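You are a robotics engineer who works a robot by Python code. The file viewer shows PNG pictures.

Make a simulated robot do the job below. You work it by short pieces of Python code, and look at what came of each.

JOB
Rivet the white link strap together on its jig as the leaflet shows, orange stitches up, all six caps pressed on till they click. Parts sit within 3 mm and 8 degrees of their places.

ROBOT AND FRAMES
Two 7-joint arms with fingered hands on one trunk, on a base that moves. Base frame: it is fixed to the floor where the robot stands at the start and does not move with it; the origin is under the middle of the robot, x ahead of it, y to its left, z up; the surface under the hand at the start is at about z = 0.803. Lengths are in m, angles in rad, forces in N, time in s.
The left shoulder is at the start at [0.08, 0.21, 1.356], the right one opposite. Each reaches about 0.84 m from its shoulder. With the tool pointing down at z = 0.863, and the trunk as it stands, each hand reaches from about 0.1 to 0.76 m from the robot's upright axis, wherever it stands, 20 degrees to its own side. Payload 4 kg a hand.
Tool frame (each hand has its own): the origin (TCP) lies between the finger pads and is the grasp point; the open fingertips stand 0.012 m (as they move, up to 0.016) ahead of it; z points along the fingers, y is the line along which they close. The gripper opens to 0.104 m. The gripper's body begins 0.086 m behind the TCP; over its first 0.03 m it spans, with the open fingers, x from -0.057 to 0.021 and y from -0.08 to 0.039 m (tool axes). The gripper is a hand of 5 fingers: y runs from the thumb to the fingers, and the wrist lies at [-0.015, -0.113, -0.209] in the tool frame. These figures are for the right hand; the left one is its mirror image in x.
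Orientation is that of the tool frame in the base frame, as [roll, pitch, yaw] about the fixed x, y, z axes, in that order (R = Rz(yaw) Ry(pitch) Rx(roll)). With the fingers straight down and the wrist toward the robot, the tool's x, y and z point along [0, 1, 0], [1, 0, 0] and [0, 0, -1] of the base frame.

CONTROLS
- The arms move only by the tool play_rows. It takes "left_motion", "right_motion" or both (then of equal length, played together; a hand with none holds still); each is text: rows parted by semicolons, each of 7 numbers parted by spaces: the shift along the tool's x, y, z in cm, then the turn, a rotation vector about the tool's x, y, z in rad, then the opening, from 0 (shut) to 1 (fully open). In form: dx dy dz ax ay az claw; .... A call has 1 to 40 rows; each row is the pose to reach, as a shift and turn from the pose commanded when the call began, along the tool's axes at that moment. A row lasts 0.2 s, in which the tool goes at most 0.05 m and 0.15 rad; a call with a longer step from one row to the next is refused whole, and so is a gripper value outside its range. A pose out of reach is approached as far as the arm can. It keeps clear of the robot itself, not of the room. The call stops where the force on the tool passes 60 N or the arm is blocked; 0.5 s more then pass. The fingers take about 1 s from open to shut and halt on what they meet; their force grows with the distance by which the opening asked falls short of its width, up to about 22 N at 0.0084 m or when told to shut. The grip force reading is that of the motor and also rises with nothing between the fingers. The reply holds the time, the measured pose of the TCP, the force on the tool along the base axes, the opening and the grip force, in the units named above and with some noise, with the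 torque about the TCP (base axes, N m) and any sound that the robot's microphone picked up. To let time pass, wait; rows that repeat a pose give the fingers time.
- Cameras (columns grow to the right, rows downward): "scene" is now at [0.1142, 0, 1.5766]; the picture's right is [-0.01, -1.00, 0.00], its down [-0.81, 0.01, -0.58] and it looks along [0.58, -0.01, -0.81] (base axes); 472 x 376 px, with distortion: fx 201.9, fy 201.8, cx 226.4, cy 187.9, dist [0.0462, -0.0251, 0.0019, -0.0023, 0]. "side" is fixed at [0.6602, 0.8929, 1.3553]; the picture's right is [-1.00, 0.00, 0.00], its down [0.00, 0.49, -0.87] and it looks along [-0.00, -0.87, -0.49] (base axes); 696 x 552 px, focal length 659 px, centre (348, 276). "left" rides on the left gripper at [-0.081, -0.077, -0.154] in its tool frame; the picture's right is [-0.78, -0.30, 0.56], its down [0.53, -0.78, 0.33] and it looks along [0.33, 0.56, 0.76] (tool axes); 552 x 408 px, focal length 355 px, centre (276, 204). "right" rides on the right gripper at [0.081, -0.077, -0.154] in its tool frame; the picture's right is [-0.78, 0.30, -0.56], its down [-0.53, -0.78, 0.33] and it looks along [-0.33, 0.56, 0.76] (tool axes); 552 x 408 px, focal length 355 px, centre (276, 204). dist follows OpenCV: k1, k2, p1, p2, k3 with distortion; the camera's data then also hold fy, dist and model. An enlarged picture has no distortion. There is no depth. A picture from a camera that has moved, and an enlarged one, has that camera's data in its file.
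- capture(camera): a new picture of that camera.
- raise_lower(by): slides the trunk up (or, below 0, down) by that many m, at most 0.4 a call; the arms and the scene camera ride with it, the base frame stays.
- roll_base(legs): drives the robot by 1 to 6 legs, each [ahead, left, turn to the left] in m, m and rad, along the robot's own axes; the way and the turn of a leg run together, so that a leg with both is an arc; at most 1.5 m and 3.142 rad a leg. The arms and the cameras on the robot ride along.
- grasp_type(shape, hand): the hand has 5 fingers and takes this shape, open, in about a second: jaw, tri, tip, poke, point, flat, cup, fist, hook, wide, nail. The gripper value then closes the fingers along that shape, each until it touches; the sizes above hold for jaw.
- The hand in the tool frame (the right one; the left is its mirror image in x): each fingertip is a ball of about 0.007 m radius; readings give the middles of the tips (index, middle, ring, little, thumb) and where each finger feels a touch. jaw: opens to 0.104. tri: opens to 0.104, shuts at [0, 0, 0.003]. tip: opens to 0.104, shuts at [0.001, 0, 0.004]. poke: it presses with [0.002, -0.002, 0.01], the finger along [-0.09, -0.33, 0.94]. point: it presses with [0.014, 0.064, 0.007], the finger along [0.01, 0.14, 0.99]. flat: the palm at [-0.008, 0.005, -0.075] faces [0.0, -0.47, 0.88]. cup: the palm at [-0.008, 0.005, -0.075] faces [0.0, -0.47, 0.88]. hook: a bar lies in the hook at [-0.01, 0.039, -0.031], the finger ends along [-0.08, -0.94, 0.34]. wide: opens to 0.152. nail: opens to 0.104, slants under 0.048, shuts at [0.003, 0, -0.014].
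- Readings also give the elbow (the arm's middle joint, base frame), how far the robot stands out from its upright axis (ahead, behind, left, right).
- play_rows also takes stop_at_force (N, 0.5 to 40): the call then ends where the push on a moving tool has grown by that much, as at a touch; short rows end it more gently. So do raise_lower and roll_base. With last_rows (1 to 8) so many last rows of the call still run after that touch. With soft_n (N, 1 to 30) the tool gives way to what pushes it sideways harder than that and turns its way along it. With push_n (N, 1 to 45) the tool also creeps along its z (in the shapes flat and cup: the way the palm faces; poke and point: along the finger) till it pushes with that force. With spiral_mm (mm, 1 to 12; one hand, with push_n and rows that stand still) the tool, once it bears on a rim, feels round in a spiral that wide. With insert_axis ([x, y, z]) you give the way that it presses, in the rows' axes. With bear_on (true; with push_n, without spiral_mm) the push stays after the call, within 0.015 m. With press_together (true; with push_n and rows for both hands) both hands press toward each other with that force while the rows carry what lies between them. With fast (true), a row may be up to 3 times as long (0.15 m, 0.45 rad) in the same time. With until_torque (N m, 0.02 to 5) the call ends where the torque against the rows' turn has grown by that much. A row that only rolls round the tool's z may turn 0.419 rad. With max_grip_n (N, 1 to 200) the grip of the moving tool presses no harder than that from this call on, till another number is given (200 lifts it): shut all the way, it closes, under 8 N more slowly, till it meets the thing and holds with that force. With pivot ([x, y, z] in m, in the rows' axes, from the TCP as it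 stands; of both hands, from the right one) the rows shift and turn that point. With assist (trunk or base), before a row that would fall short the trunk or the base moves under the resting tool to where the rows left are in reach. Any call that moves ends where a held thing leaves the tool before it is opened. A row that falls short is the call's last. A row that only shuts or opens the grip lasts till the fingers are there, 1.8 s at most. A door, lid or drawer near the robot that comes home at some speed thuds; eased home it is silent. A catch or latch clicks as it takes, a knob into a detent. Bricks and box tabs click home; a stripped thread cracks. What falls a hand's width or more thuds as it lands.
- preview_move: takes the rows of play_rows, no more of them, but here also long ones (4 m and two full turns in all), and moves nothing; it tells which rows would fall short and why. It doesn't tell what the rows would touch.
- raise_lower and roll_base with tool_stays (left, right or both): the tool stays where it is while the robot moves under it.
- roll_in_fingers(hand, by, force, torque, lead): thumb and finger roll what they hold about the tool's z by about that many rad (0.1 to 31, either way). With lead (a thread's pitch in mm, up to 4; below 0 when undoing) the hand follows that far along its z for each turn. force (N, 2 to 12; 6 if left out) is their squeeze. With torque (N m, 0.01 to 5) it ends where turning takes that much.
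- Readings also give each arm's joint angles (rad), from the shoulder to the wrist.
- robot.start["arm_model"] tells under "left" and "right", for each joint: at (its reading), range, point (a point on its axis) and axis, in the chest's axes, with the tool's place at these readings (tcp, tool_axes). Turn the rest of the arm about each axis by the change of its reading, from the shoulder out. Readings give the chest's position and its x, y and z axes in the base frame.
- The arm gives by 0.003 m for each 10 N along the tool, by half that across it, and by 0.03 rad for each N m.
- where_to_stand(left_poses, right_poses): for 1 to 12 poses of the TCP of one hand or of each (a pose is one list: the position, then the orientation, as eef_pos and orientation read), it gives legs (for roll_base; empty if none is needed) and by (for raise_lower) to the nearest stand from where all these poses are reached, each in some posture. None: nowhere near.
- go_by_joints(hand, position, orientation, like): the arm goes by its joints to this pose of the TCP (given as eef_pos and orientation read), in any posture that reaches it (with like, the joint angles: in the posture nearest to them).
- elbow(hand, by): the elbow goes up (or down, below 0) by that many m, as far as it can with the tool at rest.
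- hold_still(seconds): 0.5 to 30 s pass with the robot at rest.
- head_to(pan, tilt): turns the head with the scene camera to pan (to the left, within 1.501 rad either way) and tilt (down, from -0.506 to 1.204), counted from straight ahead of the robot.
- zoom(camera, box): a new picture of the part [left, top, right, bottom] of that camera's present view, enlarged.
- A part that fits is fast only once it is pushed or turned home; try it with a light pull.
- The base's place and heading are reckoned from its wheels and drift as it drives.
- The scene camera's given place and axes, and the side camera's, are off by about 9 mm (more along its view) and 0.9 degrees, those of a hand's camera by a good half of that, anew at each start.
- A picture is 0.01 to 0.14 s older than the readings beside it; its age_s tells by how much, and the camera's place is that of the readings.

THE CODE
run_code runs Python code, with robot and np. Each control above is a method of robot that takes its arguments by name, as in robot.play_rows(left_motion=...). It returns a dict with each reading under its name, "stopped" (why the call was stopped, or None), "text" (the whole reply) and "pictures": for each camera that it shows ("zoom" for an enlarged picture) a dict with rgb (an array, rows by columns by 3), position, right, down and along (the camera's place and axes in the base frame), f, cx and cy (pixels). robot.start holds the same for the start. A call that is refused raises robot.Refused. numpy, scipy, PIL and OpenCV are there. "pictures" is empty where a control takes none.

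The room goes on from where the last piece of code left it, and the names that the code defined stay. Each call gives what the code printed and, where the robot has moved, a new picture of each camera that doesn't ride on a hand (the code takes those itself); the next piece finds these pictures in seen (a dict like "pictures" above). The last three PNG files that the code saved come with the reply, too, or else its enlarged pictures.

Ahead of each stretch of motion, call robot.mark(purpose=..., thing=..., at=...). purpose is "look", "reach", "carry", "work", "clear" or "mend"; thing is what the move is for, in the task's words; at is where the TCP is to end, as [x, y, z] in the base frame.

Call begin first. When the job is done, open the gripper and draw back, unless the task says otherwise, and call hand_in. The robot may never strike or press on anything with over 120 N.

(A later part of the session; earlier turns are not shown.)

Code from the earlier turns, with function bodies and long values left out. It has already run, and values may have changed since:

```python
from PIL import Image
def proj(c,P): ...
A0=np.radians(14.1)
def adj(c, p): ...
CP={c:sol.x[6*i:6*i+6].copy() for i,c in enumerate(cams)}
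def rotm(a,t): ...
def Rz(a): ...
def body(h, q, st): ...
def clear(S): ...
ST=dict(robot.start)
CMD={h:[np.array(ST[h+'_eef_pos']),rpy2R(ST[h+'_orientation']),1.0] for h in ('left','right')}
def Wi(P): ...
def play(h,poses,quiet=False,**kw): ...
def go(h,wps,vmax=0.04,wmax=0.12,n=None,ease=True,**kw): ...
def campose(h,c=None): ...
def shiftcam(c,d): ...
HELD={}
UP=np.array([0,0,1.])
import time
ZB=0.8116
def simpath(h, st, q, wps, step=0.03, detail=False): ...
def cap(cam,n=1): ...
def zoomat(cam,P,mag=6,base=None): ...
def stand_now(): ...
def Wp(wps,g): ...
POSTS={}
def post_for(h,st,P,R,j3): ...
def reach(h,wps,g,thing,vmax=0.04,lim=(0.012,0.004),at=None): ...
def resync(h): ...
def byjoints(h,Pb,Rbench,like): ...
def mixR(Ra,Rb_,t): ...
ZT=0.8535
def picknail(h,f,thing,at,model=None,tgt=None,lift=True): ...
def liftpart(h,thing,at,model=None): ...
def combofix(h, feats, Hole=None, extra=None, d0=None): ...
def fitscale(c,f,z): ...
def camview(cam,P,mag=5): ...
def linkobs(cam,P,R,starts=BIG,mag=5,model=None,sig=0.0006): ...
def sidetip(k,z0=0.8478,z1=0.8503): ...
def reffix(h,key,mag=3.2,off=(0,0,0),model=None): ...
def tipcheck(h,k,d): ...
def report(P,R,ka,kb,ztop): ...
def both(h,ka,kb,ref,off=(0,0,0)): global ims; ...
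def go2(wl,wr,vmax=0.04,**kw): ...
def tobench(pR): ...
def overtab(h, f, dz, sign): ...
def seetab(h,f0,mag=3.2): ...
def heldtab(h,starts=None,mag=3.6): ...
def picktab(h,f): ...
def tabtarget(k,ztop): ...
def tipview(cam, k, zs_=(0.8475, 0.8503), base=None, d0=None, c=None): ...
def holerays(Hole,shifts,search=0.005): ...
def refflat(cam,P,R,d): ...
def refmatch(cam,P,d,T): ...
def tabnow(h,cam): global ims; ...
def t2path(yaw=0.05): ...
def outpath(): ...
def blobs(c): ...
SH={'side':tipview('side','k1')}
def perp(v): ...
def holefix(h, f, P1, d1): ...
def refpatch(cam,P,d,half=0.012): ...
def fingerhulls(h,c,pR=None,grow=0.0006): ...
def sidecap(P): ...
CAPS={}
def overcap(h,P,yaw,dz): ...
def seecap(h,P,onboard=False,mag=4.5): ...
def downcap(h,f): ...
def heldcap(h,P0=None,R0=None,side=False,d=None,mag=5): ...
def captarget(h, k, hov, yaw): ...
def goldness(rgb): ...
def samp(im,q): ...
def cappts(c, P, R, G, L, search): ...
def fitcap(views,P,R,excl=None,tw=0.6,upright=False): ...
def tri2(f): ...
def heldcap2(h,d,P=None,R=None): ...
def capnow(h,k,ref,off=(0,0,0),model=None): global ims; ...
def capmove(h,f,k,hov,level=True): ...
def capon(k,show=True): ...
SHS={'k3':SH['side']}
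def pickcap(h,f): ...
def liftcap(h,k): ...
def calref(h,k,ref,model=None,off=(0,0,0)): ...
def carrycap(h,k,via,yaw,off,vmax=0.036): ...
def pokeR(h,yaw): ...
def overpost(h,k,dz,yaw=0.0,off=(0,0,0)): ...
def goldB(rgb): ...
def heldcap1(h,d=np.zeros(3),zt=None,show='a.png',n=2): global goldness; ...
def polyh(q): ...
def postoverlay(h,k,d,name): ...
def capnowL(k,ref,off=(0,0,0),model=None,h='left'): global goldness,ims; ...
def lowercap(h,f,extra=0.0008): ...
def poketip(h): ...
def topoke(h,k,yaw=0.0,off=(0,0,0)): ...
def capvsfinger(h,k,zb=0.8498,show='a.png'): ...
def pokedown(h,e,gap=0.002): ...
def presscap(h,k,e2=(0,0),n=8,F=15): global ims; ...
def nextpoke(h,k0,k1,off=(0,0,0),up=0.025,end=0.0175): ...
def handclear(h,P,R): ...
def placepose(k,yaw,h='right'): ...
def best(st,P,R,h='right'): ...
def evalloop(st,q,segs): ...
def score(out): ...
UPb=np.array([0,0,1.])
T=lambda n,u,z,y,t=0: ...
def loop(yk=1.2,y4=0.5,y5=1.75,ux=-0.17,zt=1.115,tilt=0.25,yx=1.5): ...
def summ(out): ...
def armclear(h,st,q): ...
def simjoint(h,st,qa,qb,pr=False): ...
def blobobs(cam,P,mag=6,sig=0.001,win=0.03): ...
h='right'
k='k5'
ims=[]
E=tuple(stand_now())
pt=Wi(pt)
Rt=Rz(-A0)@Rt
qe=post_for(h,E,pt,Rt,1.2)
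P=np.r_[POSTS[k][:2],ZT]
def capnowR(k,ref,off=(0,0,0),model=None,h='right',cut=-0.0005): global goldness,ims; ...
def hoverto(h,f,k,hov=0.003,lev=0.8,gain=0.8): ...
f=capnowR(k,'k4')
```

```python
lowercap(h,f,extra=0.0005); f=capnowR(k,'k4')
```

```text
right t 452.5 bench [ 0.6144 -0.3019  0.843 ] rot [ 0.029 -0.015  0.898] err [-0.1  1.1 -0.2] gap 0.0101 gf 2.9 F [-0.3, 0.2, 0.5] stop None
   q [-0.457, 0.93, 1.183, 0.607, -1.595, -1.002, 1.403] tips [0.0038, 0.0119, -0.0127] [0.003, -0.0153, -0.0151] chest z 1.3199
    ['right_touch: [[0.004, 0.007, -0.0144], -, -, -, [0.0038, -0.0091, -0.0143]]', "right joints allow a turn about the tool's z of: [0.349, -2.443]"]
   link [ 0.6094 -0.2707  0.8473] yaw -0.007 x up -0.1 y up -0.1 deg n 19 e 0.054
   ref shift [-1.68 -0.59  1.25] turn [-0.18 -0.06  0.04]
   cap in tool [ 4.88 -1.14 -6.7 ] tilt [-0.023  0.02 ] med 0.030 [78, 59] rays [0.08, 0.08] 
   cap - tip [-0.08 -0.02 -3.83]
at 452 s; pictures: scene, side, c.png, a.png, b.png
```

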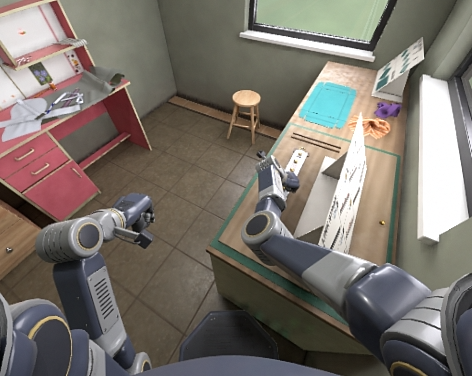

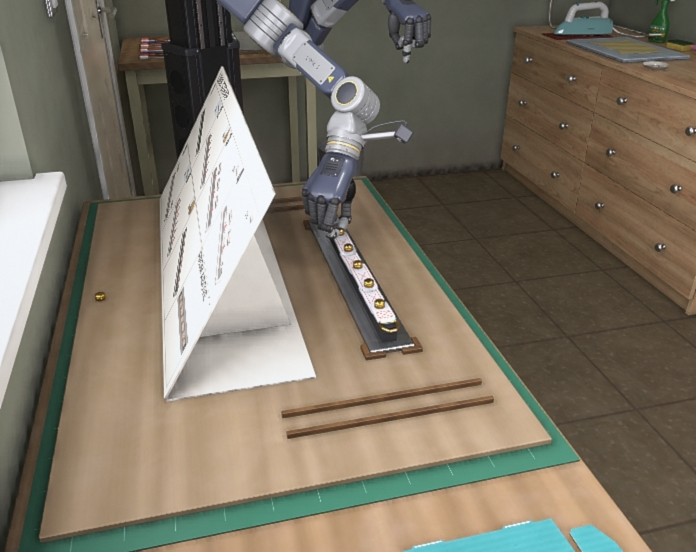

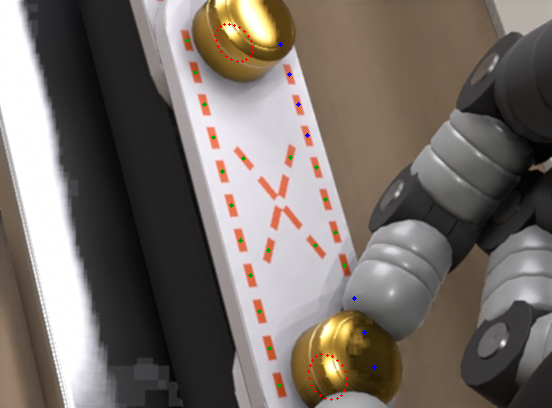

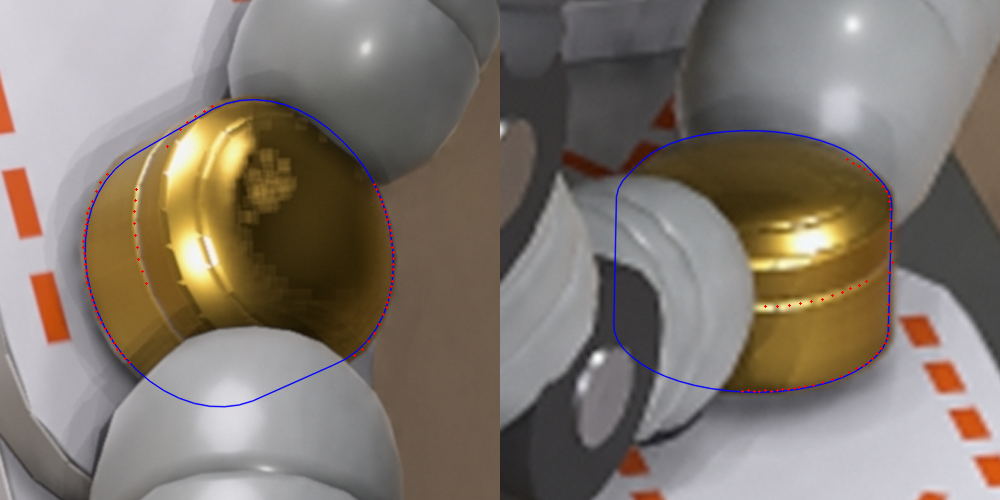

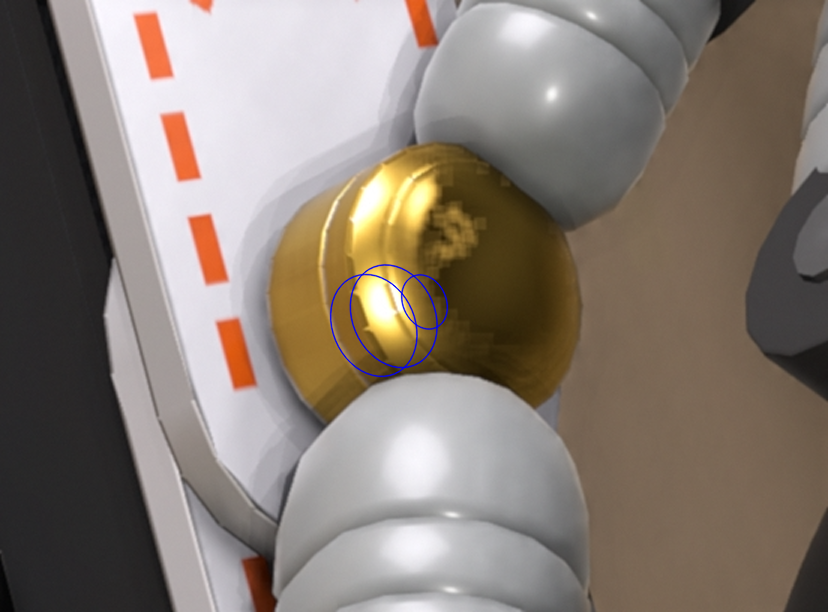

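```python
E=tuple(stand_now()); qr=np.array(ST['right_joint angles']); resync(h); p0,R0_,_=CMD[h]
def down4(y4):
    B=overcap('right',CAPS['C4'],y4,0.018)
    return B,[T(0.925,-0.215,0.98,y4+0.4,-0.08),T(0.962,-0.24,0.88,y4+0.08,0),(B[0]+[-0.012,0,0.016],B[1]),B]
for H2,H1 in ((T(0.63,-0.22,1.10,1.4,-0.1),T(0.86,-0.20,1.11,1.3,-0.1)),(T(0.64,-0.21,1.115,1.3,-0.1),T(0.87,-0.19,1.10,1.2,-0.1)),(T(0.64,-0.24,1.115,1.3,-0.15),T(0.87,-0.21,1.11,1.2,-0.15))):
    wu=[(Wi(p0)+0.022*UPb,Rz(-A0)@R0_),T(0.61,-0.28,0.96,1.1,-0.05),H2]
    m,q=simpath(h,E,qr,wu); print('up',m,np.round(q,2))
    for j3 in (-0.3,-0.6):
        q1=post_for(h,E,*H1,j3); print('  cross',np.round(q1,2),simjoint(h,E,q,q1))
        for y4 in (0.4,0.55):
            B,wd=down4(y4); m,q4=simpath(h,E,q1,wd+[(B[0]-0.019*UPb,B[1])]); print('    down',y4,m,np.round(q4,2))
```

```text
up {'leaf': 0.066, 'sill': 0.362, 'wall': 0.166, 'guss': 0.146, 'jm': 0.507, 'err': 0.0, 'table': 0.17} [-0.45  1.31  1.2   1.04 -1.33 -1.01  0.24]
  cross [ 0.66  0.93 -0.3   1.27 -0.05 -1.48  0.41] {'leaf': 0.019, 'sill': 0.21, 'wall': 0.116, 'guss': 0.068, 'table': 0.217, 'zmin': 1.1, 'dev': 0.1}
    down 0.4 {'leaf': 0.032, 'sill': 0.009, 'wall': 0.015, 'guss': 0.07, 'jm': 0.333, 'err': 0.0, 'table': 0.131} [ 0.7   0.8  -0.25  0.43 -0.5  -1.03  1.44]
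    down 0.55 {'leaf': 0.029, 'sill': 0.007, 'wall': 0.012, 'guss': 0.073, 'jm': 0.449, 'err': 0.0, 'table': 0.131} [ 0.74  0.73 -0.25  0.55 -0.47 -0.97  1.26]
  cross [ 0.82  0.99 -0.6   1.27  0.14 -1.47  0.56] {'leaf': 0.035, 'sill': 0.198, 'wall': 0.07, 'guss': 0.081, 'table': 0.235, 'zmin': 1.1, 'dev': 0.147}
    down 0.4 {'leaf': 0.032, 'sill': 0.009, 'wall': 0.015, 'guss': 0.088, 'jm': 0.333, 'err': 0.0, 'table': 0.131} [ 0.77  0.82 -0.57  0.43 -0.26 -1.05  1.5 ]
    down 0.55 {'leaf': 0.029, 'sill': 0.007, 'wall': 0.012, 'guss': 0.092, 'jm': 0.449, 'err': 0.0, 'table': 0.131} [ 0.84  0.76 -0.59  0.55 -0.25 -1.    1.34]
up {'leaf': 0.066, 'sill': 0.362, 'wall': 0.166, 'guss': 0.146, 'jm': 0.507, 'err': 0.0, 'table': 0.17} [-0.4   1.35  1.17  0.97 -1.42 -1.06  0.38]
  cross [ 0.65  0.94 -0.3   1.2  -0.11 -1.46  0.51] {'leaf': 0.025, 'sill': 0.194, 'wall': 0.118, 'guss': 0.071, 'table': 0.22, 'zmin': 1.1, 'dev': 0.097}
    down 0.4 {'leaf': 0.032, 'sill': 0.01, 'wall': 0.015, 'guss': 0.07, 'jm': 0.333, 'err': 0.0, 'table': 0.131} [ 0.7   0.8  -0.25  0.43 -0.5  -1.03  1.44]
    down 0.55 {'leaf': 0.029, 'sill': 0.008, 'wall': 0.012, 'guss': 0.073, 'jm': 0.449, 'err': 0.0, 'table': 0.131} [ 0.74  0.73 -0.26  0.55 -0.47 -0.97  1.26]
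  cross [ 0.8   1.   -0.6   1.2   0.08 -1.46  0.65] {'leaf': 0.041, 'sill': 0.194, 'wall': 0.074, 'guss': 0.085, 'table': 0.237, 'zmin': 1.1, 'dev': 0.142}
    down 0.4 {'leaf': 0.032, 'sill': 0.01, 'wall': 0.015, 'guss': 0.088, 'jm': 0.333, 'err': 0.0, 'table': 0.131} [ 0.77  0.82 -0.57  0.43 -0.26 -1.05  1.5 ]
    down 0.55 {'leaf': 0.029, 'sill': 0.008, 'wall': 0.012, 'guss': 0.093, 'jm': 0.449, 'err': 0.0, 'table': 0.131} [ 0.84  0.76 -0.59  0.55 -0.25 -1.    1.34]
up {'leaf': 0.066, 'sill': 0.362, 'wall': 0.166, 'guss': 0.146, 'jm': 0.507, 'err': 0.0, 'table': 0.17} [-0.53  1.28  1.17  1.16 -1.39 -1.04  0.34]
  cross [ 0.65  0.87 -0.3   1.35 -0.15 -1.49  0.5 ] {'leaf': 0.006, 'sill': 0.201, 'wall': 0.119, 'guss': 0.061, 'table': 0.205, 'zmin': 1.11, 'dev': 0.106}
    down 0.4 {'leaf': 0.032, 'sill': 0.01, 'wall': 0.015, 'guss': 0.069, 'jm': 0.333, 'err': 0.0, 'table': 0.131} [ 0.69  0.8  -0.23  0.43 -0.51 -1.03  1.43]
    down 0.55 {'leaf': 0.029, 'sill': 0.007, 'wall': 0.012, 'guss': 0.072, 'jm': 0.449, 'err': 0.0, 'table': 0.131} [ 0.73  0.73 -0.24  0.55 -0.48 -0.97  1.25]
  cross [ 0.83  0.94 -0.6   1.35  0.03 -1.5   0.65] {'leaf': 0.023, 'sill': 0.198, 'wall': 0.072, 'guss': 0.072, 'table': 0.222, 'zmin': 1.11, 'dev': 0.153}
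    down 0.4 {'leaf': 0.032, 'sill': 0.01, 'wall': 0.015, 'guss': 0.087, 'jm': 0.333, 'err': 0.0, 'table': 0.131} [ 0.77  0.82 -0.54  0.43 -0.28 -1.05  1.49]
    down 0.55 {'leaf': 0.029, 'sill': 0.007, 'wall': 0.012, 'guss': 0.091, 'jm': 0.449, 'err': 0.0, 'table': 0.131} [ 0.83  0.76 -0.57  0.55 -0.27 -0.99  1.33]
at 452 s; pictures: none, as the robot has not moved
```

```python
def down4(y4):
    B=overcap('right',CAPS['C4'],y4,0.018)
    return B,[T(0.925,-0.20,0.98,y4+0.45,-0.08),T(0.955,-0.235,0.875,y4+0.1,-0.03),T(0.984,-0.244,0.834,y4,0),B]
for H2,H1 in ((T(0.64,-0.18,1.11,1.3,-0.1),T(0.87,-0.15,1.10,1.2,-0.1)),(T(0.645,-0.165,1.115,1.4,-0.1),T(0.865,-0.13,1.10,1.3,-0.1)),(T(0.645,-0.19,1.11,1.3,0),T(0.865,-0.16,1.10,1.2,0))):
    wu=[(Wi(p0)+0.022*UPb,Rz(-A0)@R0_),T(0.612,-0.27,0.96,1.1,-0.03),H2]
    m,q=simpath(h,E,qr,wu); print('up',m,np.round(q,2))
    for j3 in (-0.5,):
        q1=post_for(h,E,*H1,j3); print('  cross',np.round(q1,2),simjoint(h,E,q,q1,pr=True))
        for y4 in (0.35,0.45):
            B,wd=down4(y4); m,q4=simpath(h,E,q1,wd+[(B[0]-0.019*UPb,B[1])]); print('    down',y4,m,np.round(q4,2))
```

```text
up {'leaf': 0.066, 'sill': 0.362, 'wall': 0.166, 'guss': 0.146, 'jm': 0.507, 'err': 0.0, 'table': 0.17} [-0.29  1.38  1.16  0.78 -1.45 -1.03  0.46]
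    [ 0.64 -0.18  1.11] tilt 0.10 elbow [ 0.64 -0.61  1.26]
    [ 0.721 -0.136  1.159] tilt 0.21 elbow [ 0.68 -0.57  1.23]
    [ 0.781 -0.114  1.191] tilt 0.29 elbow [ 0.74 -0.54  1.21]
    [ 0.821 -0.109  1.196] tilt 0.31 elbow [ 0.8  -0.53  1.2 ]
    [ 0.848 -0.119  1.165] tilt 0.25 elbow [ 0.86 -0.53  1.18]
    [ 0.87 -0.15  1.1 ] tilt 0.10 elbow [ 0.92 -0.54  1.17]
  cross [ 0.71  1.09 -0.5   0.96  0.04 -1.35  0.61] {'leaf': 0.057, 'sill': 0.194, 'wall': 0.096, 'guss': 0.098, 'table': 0.259, 'zmin': 1.1, 'dev': 0.107}
    down 0.35 {'leaf': 0.022, 'sill': 0.016, 'wall': 0.017, 'guss': 0.075, 'jm': 0.284, 'err': 0.0, 'table': 0.131} [ 0.73  0.84 -0.48  0.38 -0.33 -1.06  1.53]
    down 0.45 {'leaf': 0.019, 'sill': 0.014, 'wall': 0.014, 'guss': 0.076, 'jm': 0.376, 'err': 0.0, 'table': 0.131} [ 0.77  0.79 -0.49  0.48 -0.33 -1.03  1.43]
up {'leaf': 0.066, 'sill': 0.362, 'wall': 0.166, 'guss': 0.146, 'jm': 0.507, 'err': 0.0, 'table': 0.17} [-0.24  1.4   1.18  0.75 -1.38 -0.99  0.31]
    [ 0.645 -0.165  1.115] tilt 0.10 elbow [ 0.65 -0.6   1.26]
    [ 0.719 -0.122  1.165] tilt 0.22 elbow [ 0.69 -0.56  1.24]
    [ 0.773 -0.099  1.196] tilt 0.30 elbow [ 0.74 -0.53  1.22]
    [ 0.811 -0.093  1.199] tilt 0.31 elbow [ 0.8  -0.52  1.21]
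    [ 0.838 -0.102  1.166] tilt 0.25 elbow [ 0.86 -0.52  1.19]
    [ 0.865 -0.13   1.1  ] tilt 0.10 elbow [ 0.92 -0.53  1.18]
  cross [ 0.7   1.15 -0.5   0.85  0.13 -1.25  0.5 ] {'leaf': 0.069, 'sill': 0.2, 'wall': 0.097, 'guss': 0.101, 'table': 0.273, 'zmin': 1.1, 'dev': 0.107}
    down 0.35 {'leaf': 0.022, 'sill': 0.016, 'wall': 0.017, 'guss': 0.076, 'jm': 0.284, 'err': 0.0, 'table': 0.131} [ 0.73  0.84 -0.49  0.38 -0.32 -1.06  1.54]
    down 0.45 {'leaf': 0.019, 'sill': 0.014, 'wall': 0.014, 'guss': 0.077, 'jm': 0.376, 'err': 0.0, 'table': 0.131} [ 0.78  0.79 -0.5   0.48 -0.32 -1.03  1.43]
up {'leaf': 0.066, 'sill': 0.362, 'wall': 0.166, 'guss': 0.146, 'jm': 0.507, 'err': 0.0, 'table': 0.17} [-0.26  1.42  1.19  0.75 -1.44 -1.12  0.41]
    [ 0.645 -0.19   1.11 ] tilt 0.00 elbow [ 0.64 -0.6   1.27]
    [ 0.722 -0.146  1.157] tilt 0.13 elbow [ 0.69 -0.56  1.25]
    [ 0.779 -0.123  1.189] tilt 0.21 elbow [ 0.74 -0.53  1.23]
    [ 0.816 -0.118  1.194] tilt 0.23 elbow [ 0.8  -0.52  1.21]
    [ 0.842 -0.128  1.163] tilt 0.16 elbow [ 0.86 -0.52  1.19]
    [ 0.865 -0.16   1.1  ] tilt 0.00 elbow [ 0.92 -0.53  1.18]
  cross [ 0.7   1.14 -0.5   0.91  0.12 -1.42  0.59] {'leaf': 0.069, 'sill': 0.197, 'wall': 0.097, 'guss': 0.109, 'table': 0.272, 'zmin': 1.1, 'dev': 0.106}
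    down 0.35 {'leaf': 0.022, 'sill': 0.016, 'wall': 0.017, 'guss': 0.077, 'jm': 0.284, 'err': 0.0, 'table': 0.131} [ 0.74  0.84 -0.51  0.38 -0.3  -1.06  1.54]
    down 0.45 {'leaf': 0.019, 'sill': 0.014, 'wall': 0.014, 'guss': 0.078, 'jm': 0.376, 'err': 0.0, 'table': 0.131} [ 0.78  0.79 -0.52  0.48 -0.3  -1.03  1.43]
at 452 s; pictures: none, as the robot has not moved
```

```python
H2,H1=T(0.645,-0.195,1.108,1.3,0),T(0.865,-0.165,1.10,1.2,0)
wu=[(Wi(p0)+0.022*UPb,Rz(-A0)@R0_),T(0.612,-0.272,0.96,1.1,0),H2]
robot.mark(purpose='clear',thing='cap',at=list(p0+0.022*UP))
play(h,[(p0,R0_,0.26)],quiet=True)
reach(h,wu,0.26,'cap',at=Wi(CAPS['C4'])-0.007*UPb)
ims=[]; capon('k5'); Image.fromarray(ims[0]).save('a.png')
E=tuple(stand_now()); qr=np.array(ST['right_joint angles']); q1=post_for(h,E,*H1,-0.5); print(np.round(q1,2),simjoint(h,E,qr,q1))
def down4(y4):
    B=overcap('right',CAPS['C4'],y4,0.018)
    return B,[T(0.928,-0.205,0.98,y4+0.45,-0.05),T(0.961,-0.237,0.872,y4+0.08,-0.02),T(0.986,-0.244,0.833,y4,0),B]
B,wd=down4(0.38); print(simpath(h,E,q1,wd+[(B[0]-0.019*UPb,B[1])],detail=True))
```

```text
{'leaf': 0.066, 'sill': 0.362, 'wall': 0.166, 'guss': 0.146, 'jm': 0.507, 'err': 0.0, 'table': 0.17}
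right t 456.5 bench [ 0.6461 -0.195   1.1114] rot [-0.002  0.002  1.299] err [1.1 0.2 3.4] gap 0.0263 gf 0.1 F [1.2, -0.1, 0.4] stop None
   q [-0.286, 1.419, 1.194, 0.817, -1.422, -1.127, 0.377] tips [0.0027, 0.021, -0.013] [0.0022, -0.022, -0.0153] chest z 1.3188
    ["right joints allow a turn about the tool's z of: [0.698, -1.571]"]
   k5 cap n -0.47, bottom over the link 0.90 mm tilt [-0.019 -0.015] med 0.06
[ 0.71  1.13 -0.5   0.95  0.12 -1.44  0.59] {'leaf': 0.065, 'sill': 0.197, 'wall': 0.096, 'guss': 0.106, 'table': 0.267, 'zmin': 1.1, 'dev': 0.113}
    [ 0.865 -0.165  1.1  ] q [ 0.71  1.13 -0.5   0.95  0.12 -1.44  0.59] elbow [ 0.92 -0.53  1.17] {'leaf': 0.083, 'sill': 0.197, 'wall': 0.096, 'guss': 0.111}
    [ 0.928 -0.205  0.98 ] q [ 0.8   0.84 -0.56  1.02 -0.16 -1.36  0.97] elbow [ 0.93 -0.59  1.11] {'leaf': 0.047, 'sill': 0.067, 'wall': 0.086, 'guss': 0.114}
    [ 0.961 -0.237  0.872] q [ 0.74  0.78 -0.53  0.74 -0.29 -1.29  1.39] elbow [ 0.91 -0.6   1.09] {'leaf': 0.027, 'sill': 0.025, 'wall': 0.062, 'guss': 0.079}
    [ 0.986 -0.244  0.833] q [ 0.75  0.8  -0.51  0.57 -0.3  -1.19  1.48] elbow [ 0.92 -0.59  1.1 ] {'leaf': 0.035, 'sill': 0.026, 'wall': 0.038, 'guss': 0.084}
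    [ 1.008 -0.247  0.823] q [ 0.78  0.8  -0.51  0.53 -0.3  -1.13  1.46] elbow [ 0.92 -0.6   1.1 ] {'leaf': 0.049, 'sill': 0.016, 'wall': 0.016, 'guss': 0.096}
    [ 1.008 -0.247  0.804] q [ 0.76  0.82 -0.51  0.42 -0.3  -1.06  1.5 ] elbow [ 0.92 -0.59  1.1 ] {'leaf': 0.04, 'sill': 0.027, 'wall': 0.016, 'guss': 0.093}
({'leaf': 0.027, 'sill': 0.016, 'wall': 0.016, 'guss': 0.079, 'jm': 0.323, 'err': 0.0, 'table': 0.131}, array([ 0.75557602,  0.82366245, -0.51325745,  0.42325424, -0.30342615,
       -1.05979808,  1.50371961]))
at 456 s; pictures: scene, side, a.png
```

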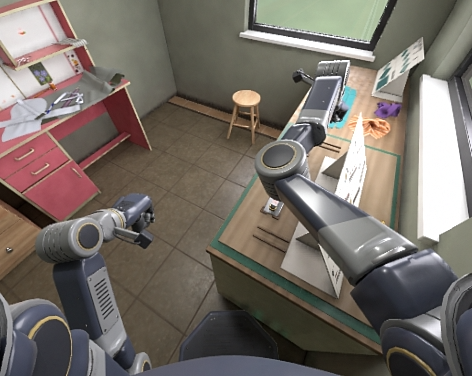

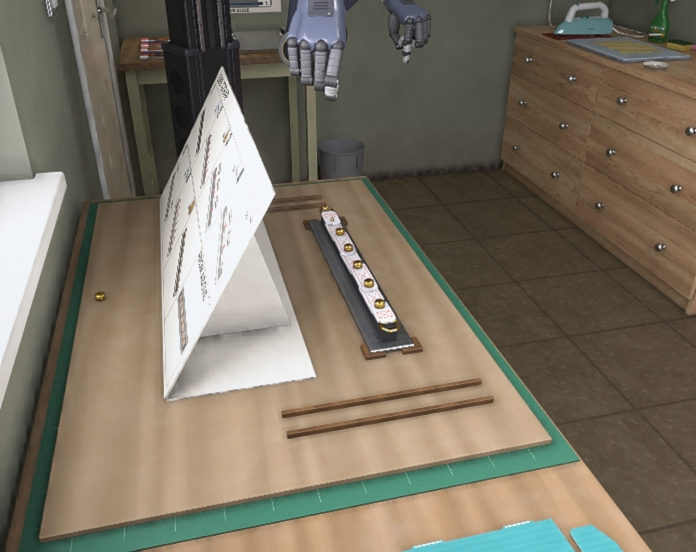

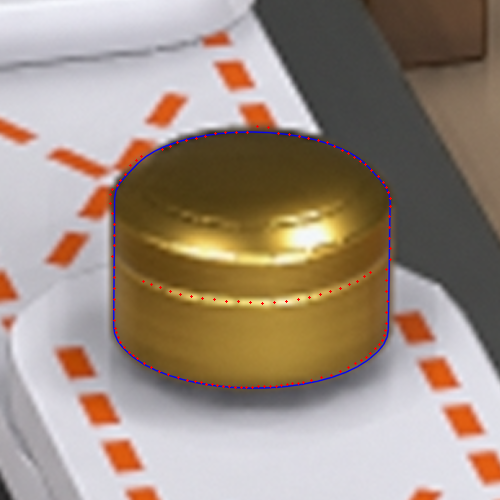

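```python
byjoints(h,*H1,q1); time.sleep(0.2)
ims=[]; o=blobobs('right',CAPS['C4']+0.005*UP); Image.fromarray(ims[0]).save('a.png'); Image.fromarray(cap('right')['rgb']).save('b.png')
E=tuple(stand_now()); qr=np.array(ST['right_joint angles']); print(simpath(h,E,qr,wd+[(B[0]-0.019*UPb,B[1])]))
```

```text
right t 460.4 bench [ 0.8649 -0.1649  1.1009] rot [-0.003  0.003  1.204] err [-0.1  0.1  0.9] gap 0.0263 gf 0.0 F [0.0, 0.1, -0.2] stop None
   q [0.705, 1.126, -0.478, 0.958, 0.108, -1.454, 0.574] tips [0.0027, 0.021, -0.013] [0.0022, -0.022, -0.0153] chest z 1.3179
right [ 1.007 -0.244  0.817] off 6.8 mm area 311
({'leaf': 0.027, 'sill': 0.016, 'wall': 0.016, 'guss': 0.078, 'jm': 0.338, 'err': 0.0, 'table': 0.131}, array([ 0.7522612 ,  0.81551849, -0.49183303,  0.43795719, -0.32054798,
       -1.06733936,  1.49792644]))
at 460 s; pictures: scene, side, a.png, b.png
```

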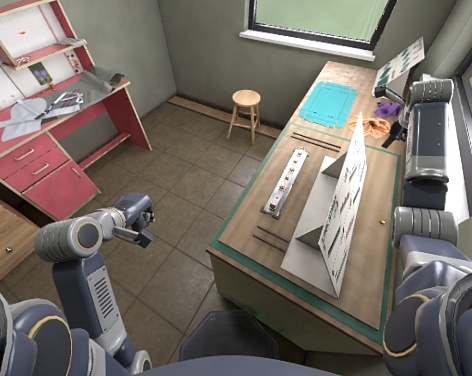

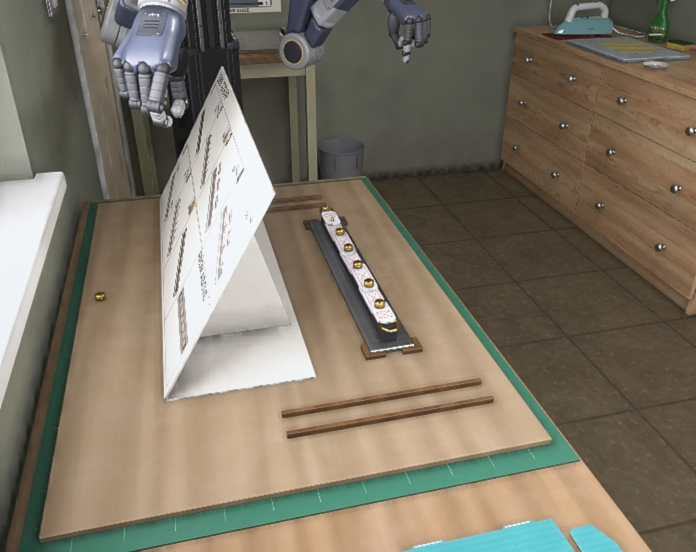

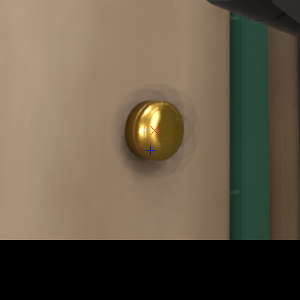

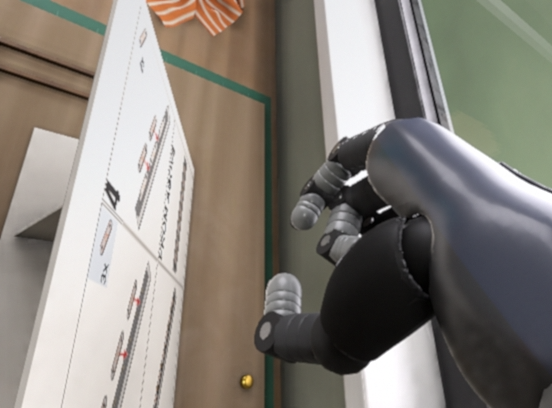

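```python
cam_,c,px,P_,_=o[0]
v=c['along']+(px[0]-c['cx'])/c['f']*c['right']+(px[1]-c['cy'])/c['f']*c['down']; X=c['position']+v*(P_[2]-c['position'][2])/v[2]; print(np.round(Wi(X),4))
CAPS['C4']=np.r_[(CAPS['C4'][:2]*0.25+X[:2]*0.75),ZB]
B,wd=down4(0.38); wd[2][0][1]+=0.004
reach(h,wd,0.26,'cap',vmax=0.032); resync(h)
fl=seecap(h,CAPS['C4']); Image.fromarray(fl['im']).save('a.png')
print(clear(body(h,np.array(ST[h+'_joint angles']),stand_now())[2])); Image.fromarray(zoomat('side',CAPS['C4']+0.1*UP,2.2)['rgb']).save('b.png')
```

```text
[ 1.0078 -0.239   0.8166]
{'leaf': 0.027, 'sill': 0.015, 'wall': 0.015, 'guss': 0.078, 'jm': 0.409, 'err': 0.0, 'table': 0.15}
right t 463.7 bench [ 1.0103 -0.2418  0.8227] rot [-0.     0.008  0.379] err [ 0.8  1.2 -0.2] gap 0.0263 gf 0.1 F [0.1, 1.0, -0.3] stop None
   q [0.764, 0.815, -0.461, 0.506, -0.325, -1.117, 1.45] tips [0.0027, 0.021, -0.013] [0.0022, -0.022, -0.0153] chest z 1.3183
    ["right joints allow a turn about the tool's z of: [0.175, -1.92]"]
   cap [ 1.0089 -0.24    0.8116] dz -0.1 in tool [ 1.53  0.27 11.23] med 0.09
{'leaf': 0.053227610483615795, 'sill': 0.012489255651905229, 'wall': 0.012527108549447066, 'guss': 0.09809255523895846}
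at 464 s; pictures: scene, side, a.png, b.png
```

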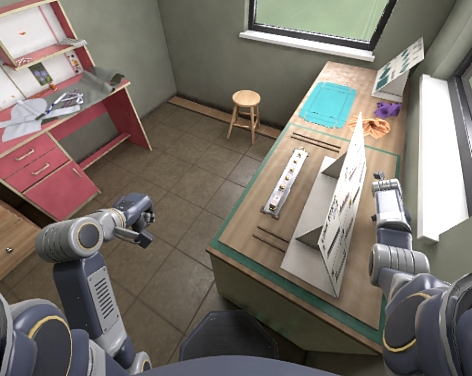

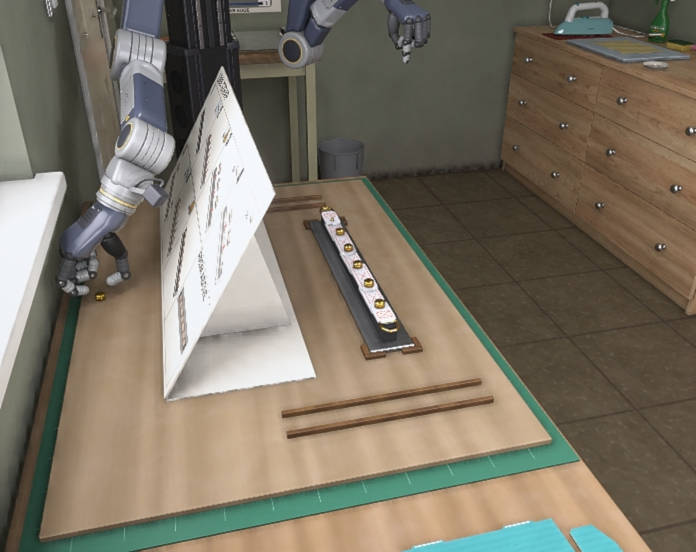

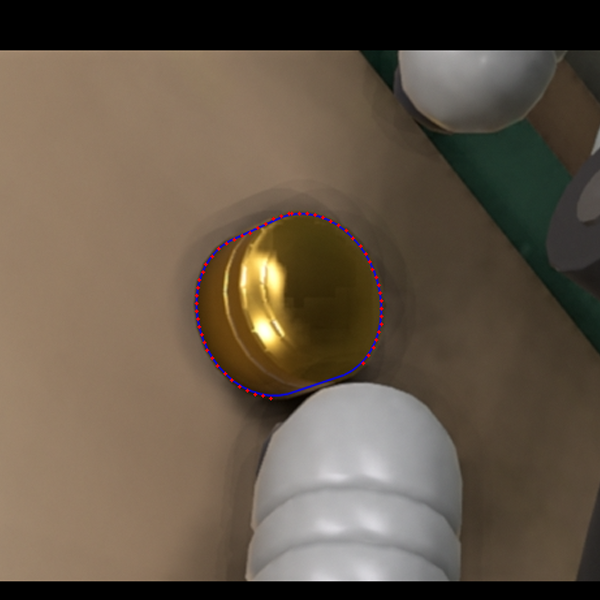

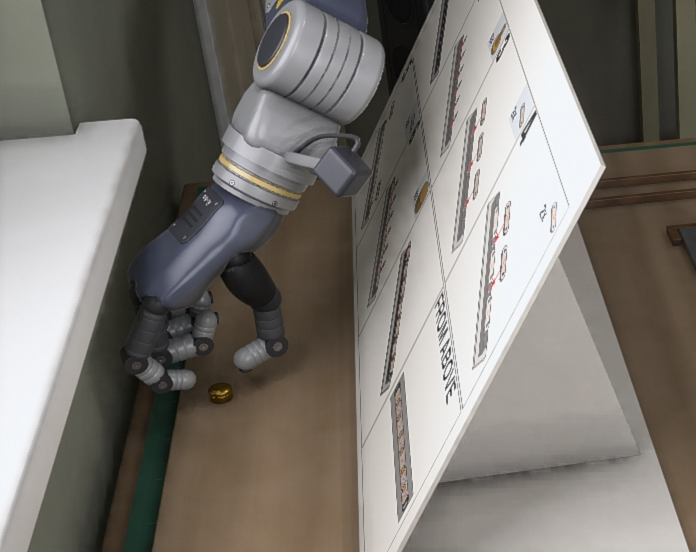

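```python
k='k6'; SH['side']=SHS[k]
fl=pickcap(h,fl)
robot.mark(purpose='carry',thing='cap',at=list(np.r_[POSTS[k][:2],0.843])); p0,R0_,_=CMD[h]; nn=Rz(A0)[:,0]
play(h,[(p0+UP*z-nn*x,R0_,0) for z,x in ((0.004,0),(0.011,0.001),(0.018,0.006),(0.023,0.014))]); time.sleep(0.25); resync(h)
HELD[h]=(np.array([0.0033,-0.0012,-0.0068]),np.diag([1,-1,-1.])); f=heldcap1(h)
```

```text
right t 464.8 bench [ 1.0121 -0.2441  0.8077] rot [-0.     0.006  0.379] err [ 1.1 -1.4 -0.2] gap 0.0263 gf 0.1 F [0.0, 0.1, 0.1] stop None
   q [0.754, 0.822, -0.463, 0.44, -0.332, -1.066, 1.48] tips [0.0027, 0.021, -0.013] [0.0022, -0.022, -0.0153] chest z 1.3183
    ["right joints allow a turn about the tool's z of: [0.175, -1.745]"]
   cap [ 1.0091 -0.2389  0.8116] dz 0.4 in tool [ 4.62 -1.15 -4.28] med 0.05
right t 466.0 bench [ 1.0111 -0.2424  0.8053] rot [0.002 0.001 0.38 ] err [0. 0. 0.] gap 0.0266 gf 0.0 F [-0.4, 0.1, 2.4] stop None
   q [0.742, 0.836, -0.463, 0.407, -0.333, -1.049, 1.492] tips [0.0021, 0.0195, -0.0138] [0.0022, -0.022, -0.0153] chest z 1.3183
    ['right_touch: [[0.0069, 0.0162, -0.0064], -, -, -, -]', "right joints allow a turn about the tool's z of: [0.175, -1.745]"]
   cap [ 1.0074 -0.2392  0.8116] dz 0.5 in tool [ 2.48 -0.73 -6.7 ] med 0.05
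right t 467.7 bench [ 1.0109 -0.2423  0.805 ] rot [0.004 0.001 0.38 ] err [0. 0. 0.] gap 0.0117 gf 5.0 F [0.1, -1.0, 3.7] stop None
   q [0.74, 0.838, -0.461, 0.4, -0.333, -1.045, 1.496] tips [0.0026, 0.012, -0.0133] [0.0027, -0.0151, -0.0155] chest z 1.3194
    ['right_touch: [[0.0036, 0.0114, -0.0106], -, -, -, [0.0041, -0.009, -0.0154]]', "right joints allow a turn about the tool's z of: [0.175, -1.745]"]
right t 469.0 bench [ 0.9972 -0.242   0.8257] rot [0.001 0.003 0.38 ] err [ 0.3  0.4 -2.3] gap 0.0106 gf 5.1 F [0.1, -1.0, 0.2] stop None
   q [0.745, 0.805, -0.456, 0.538, -0.33, -1.148, 1.461] tips [0.0045, 0.0114, -0.0134] [0.0027, -0.0151, -0.0155] chest z 1.3187
    ['right_touch: [[0.0028, 0.0065, -0.0143], -, -, -, [0.003, -0.0095, -0.0153]]', "right joints allow a turn about the tool's z of: [0.349, -1.92]"]
   cap in tool [ 2.73 -1.3  -6.8 ] tilt [0.053 0.036] med 0.027 [78]
at 469 s; pictures: scene, side, a.png
```

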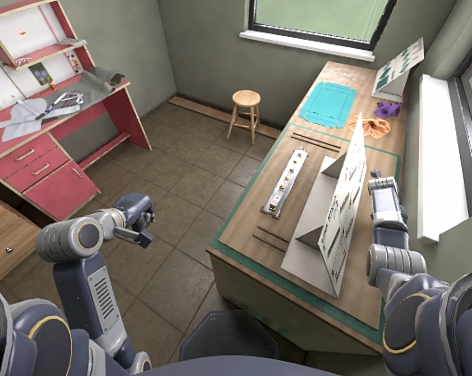

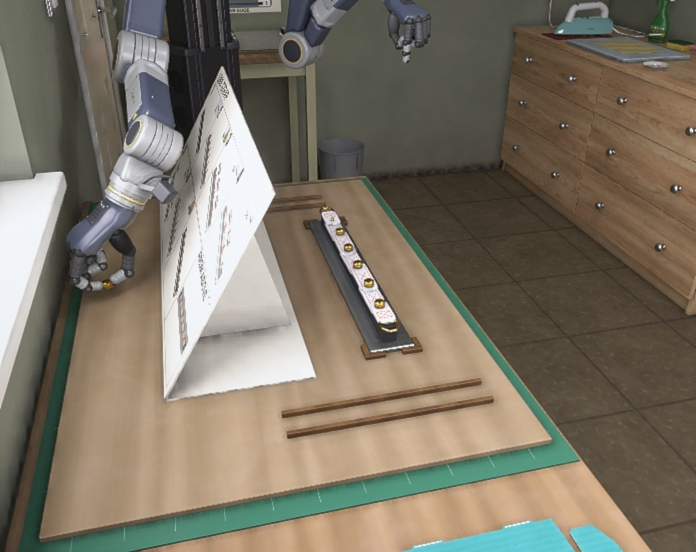

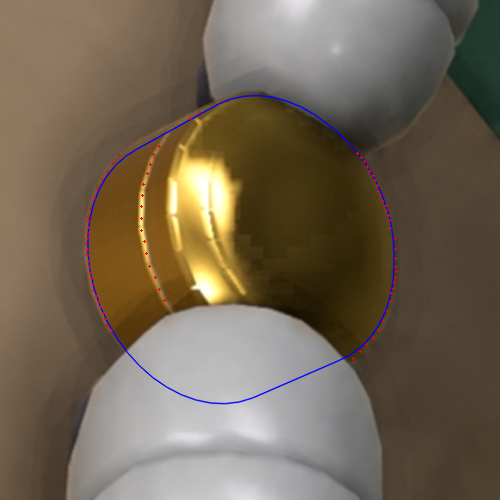

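```python
HELD[h]=(np.array([0.003,-0.0013,-0.0068]),rotm([1,0,0],0.035)@np.diag([1,-1,-1.]))
E=tuple(stand_now()); qr=np.array(ST['right_joint angles'])
wu=[T(0.964,-0.235,0.868,0.46,-0.02),T(0.928,-0.205,0.98,0.83,-0.05),H1]
m,q=simpath(h,E,qr,wu); print(m,np.round(q,2))
H2=T(0.64,-0.215,1.108,1.3,0)
for j3 in (1.2,1.4):
    q2=post_for(h,E,*H2,j3); print('cross',simjoint(h,E,q,q2))
    pt,Rt=captarget(h,'k6',0.018,0.9); pt=Wi(pt); Rt=Rz(-A0)@Rt
    wd=[T(0.612,-0.325,0.96,1.05,0),(pt+[0,0.004,0.02],Rt),(pt,Rt)]
    m,q3=simpath(h,E,q2,wd+[(pt-0.022*UPb,Rt)]); print('  down',m,np.round(q3,2))
    for yp in (0.9,1.2):
        m,q4=simpath(h,E,q3,[overpost(h,'k6',0.017,yp),overpost(h,'k6',-0.002,yp),overpost(h,'k5',0.015,yp),overpost(h,'k5',-0.002,yp)]); print('  poke',yp,m,np.round(q4,2))
        SL=body('left',np.array(ST['left_joint angles']),E)[2]; SR=body('right',q4,E)[2]; print('    to left arm %.3f'%(np.linalg.norm(SL[:,None,:3]-SR[None,:,:3],axis=2)-SL[:,None,3]-SR[None,:,3]).min())
```

```text
{'leaf': 0.027, 'sill': 0.017, 'wall': 0.025, 'guss': 0.079, 'jm': 0.438, 'err': 0.0, 'table': 0.156} [ 0.69  1.12 -0.45  0.95  0.08 -1.45  0.57]
cross {'leaf': 0.057, 'sill': 0.197, 'wall': 0.1, 'guss': 0.099, 'table': 0.263, 'zmin': 1.1, 'dev': 0.111}
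  down {'leaf': 0.074, 'sill': 0.364, 'wall': 0.164, 'guss': 0.134, 'jm': 0.741, 'err': 0.0, 'table': 0.166} [-0.71  0.85  1.28  0.84 -1.54 -1.05  1.37]
  poke 0.9 {'leaf': 0.073, 'sill': 0.37, 'wall': 0.164, 'guss': 0.132, 'jm': 0.52, 'err': 0.0, 'table': 0.143} [-0.58  0.84  1.06  0.62 -1.84 -1.05  1.76]
    to left arm 0.149
  poke 1.2 {'leaf': 0.079, 'sill': 0.369, 'wall': 0.164, 'guss': 0.119, 'jm': 0.741, 'err': 0.0, 'table': 0.143} [-0.73  0.7   1.16  0.93 -1.62 -0.73  1.38]
    to left arm 0.160
cross {'leaf': 0.066, 'sill': 0.197, 'wall': 0.1, 'guss': 0.105, 'table': 0.263, 'zmin': 1.1, 'dev': 0.135}
  down {'leaf': 0.074, 'sill': 0.364, 'wall': 0.164, 'guss': 0.134, 'jm': 0.682, 'err': 0.0, 'table': 0.166} [-0.73  0.93  1.47  0.84 -1.73 -0.97  1.37]
  poke 0.9 {'leaf': 0.086, 'sill': 0.37, 'wall': 0.164, 'guss': 0.132, 'jm': 0.52, 'err': 0.0, 'table': 0.143} [-0.61  0.88  1.23  0.62 -2.   -1.    1.77]
    to left arm 0.134
  poke 1.2 {'leaf': 0.091, 'sill': 0.369, 'wall': 0.164, 'guss': 0.119, 'jm': 0.741, 'err': 0.0, 'table': 0.143} [-0.77  0.77  1.34  0.93 -1.79 -0.65  1.39]
    to left arm 0.135
at 469 s; pictures: none, as the robot has not moved
```

```python
go(h,Wp(wu,0),vmax=0.034)
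assert ST[h+'_finger_gap']>0.008 and ST[h+'_gripper_force']>1.5
E=tuple(stand_now()); qr=np.array(ST['right_joint angles']); q2=post_for(h,E,*H2,1.2); m=simjoint(h,E,qr,q2); print(m); assert m['leaf']>0.04
byjoints(h,*H2,q2)
assert ST[h+'_finger_gap']>0.008 and ST[h+'_gripper_force']>1.5
f=heldcap1(h)
print(simpath(h,stand_now(),np.array(ST['right_joint angles']),wd))
```

```text
right t 472.1 bench [ 0.8647 -0.1641  1.1004] rot [-0.007  0.     1.199] err [-0.5  0.8  0.4] gap 0.0111 gf 4.8 F [-0.6, -0.4, 0.7] stop None
   q [0.679, 1.121, -0.431, 0.951, 0.065, -1.456, 0.559] tips [0.0029, 0.0126, -0.0141] [0.0035, -0.0152, -0.0146] chest z 1.3184
    ['right_touch: [[0.0026, 0.0068, -0.0132], -, -, -, [0.0037, -0.0092, -0.0154]]', "right joints allow a turn about the tool's z of: [0.873, -1.396]"]
{'leaf': 0.058, 'sill': 0.198, 'wall': 0.103, 'guss': 0.1, 'table': 0.264, 'zmin': 1.104, 'dev': 0.108}
right t 475.8 bench [ 0.64   -0.2141  1.1083] rot [-1.000e-03  4.000e-03  1.299e+00] err [-0.2  0.9  0.3] gap 0.0111 gf 4.9 F [0.7, -0.5, -1.0] stop None
   q [-0.347, 1.356, 1.114, 0.922, -1.332, -1.176, 0.363] tips [0.0029, 0.0126, -0.0141] [0.003, -0.015, -0.0155] chest z 1.3182
    ['right_touch: [[0.0029, 0.0068, -0.0136], -, -, -, [0.0025, -0.0089, -0.0152]]']
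   cap in tool [ 4.1  -2.46 -6.8 ] tilt [0.254 0.115] med 0.049 [47]
({'leaf': 0.074, 'sill': 0.364, 'wall': 0.167, 'guss': 0.138, 'jm': 0.808, 'err': 0.0, 'table': 0.188}, array([-0.72981458,  0.8440662 ,  1.22485194,  0.9270078 , -1.4655867 ,
       -1.10723228,  1.29450938]))
at 476 s; pictures: scene, side, a.png
```

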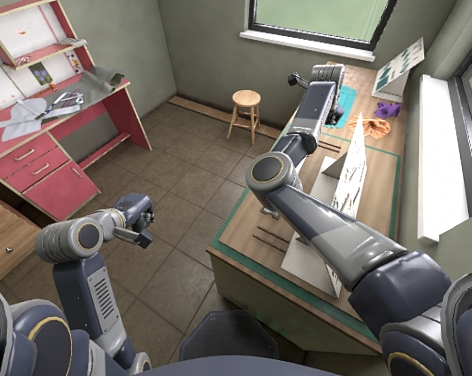

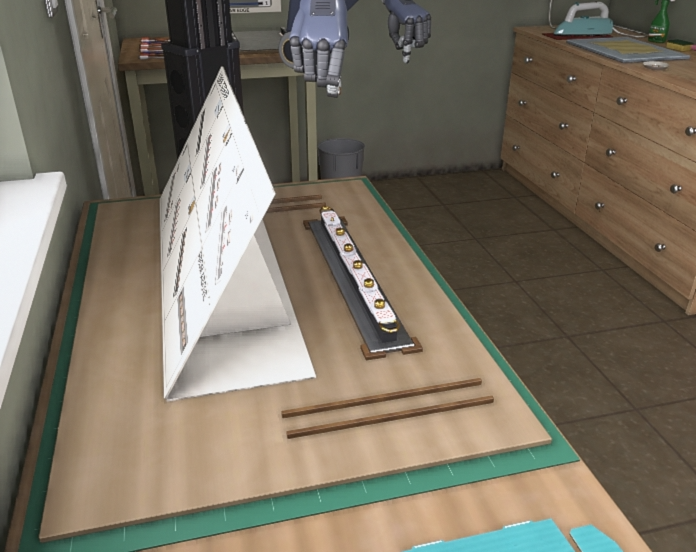

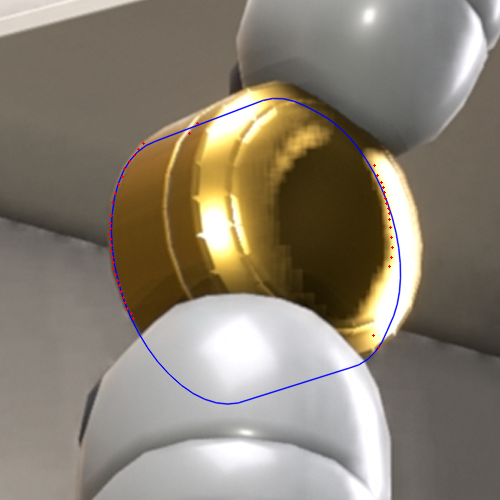

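```python
HELD[h]=(np.array([0.003,-0.0013,-0.0068]),rotm([1,0,0],0.035)@np.diag([1,-1,-1.]))
go(h,Wp(wd,0),vmax=0.036); time.sleep(0.35)
f=capnowR(k,'k5b'); f=capnowR(k,'k5b')
```

```text
right t 478.5 bench [ 0.6097 -0.3639  0.8673] rot [ 0.009 -0.035  0.901] err [-0.  -2.3  2.6] gap 0.0111 gf 4.9 F [0.2, 1.2, 0.1] stop None
   q [-0.74, 0.843, 1.216, 0.942, -1.454, -1.122, 1.285] tips [0.0029, 0.0126, -0.0141] [0.003, -0.015, -0.0155] chest z 1.3179
    ['right_touch: [[0.0032, 0.0064, -0.0133], -, -, -, [0.003, -0.0088, -0.0147]]', "right joints allow a turn about the tool's z of: [0.698, -2.967]"]
   link [ 0.6089 -0.3326  0.8437] yaw 0.000 x up -0.1 y up 0.2 deg n 16 e 0.056
   ref shift [-1.38  1.3   0.64] turn [-0.14  0.22  0.13]
   cap in tool [ 3.65 -1.81 -8.  ] tilt [-0.003 -0.006] med 0.032 [76, 53] rays [0.07, 0.07] 
   cap - tip [-3.18 -0.32 20.66]
   link [ 0.6089 -0.3326  0.8436] yaw 0.000 x up -0.1 y up 0.2 deg n 16 e 0.057
   ref shift [-1.41  1.28  0.67] turn [-0.12  0.21  0.14]
   cap in tool [ 3.63 -1.88 -8.01] tilt [0.004 0.007] med 0.030 [76, 51] rays [0.08, 0.08] 
   cap - tip [-3.23 -0.4  20.71]
at 478 s; pictures: scene, side, c.png, a.png, b.png
```

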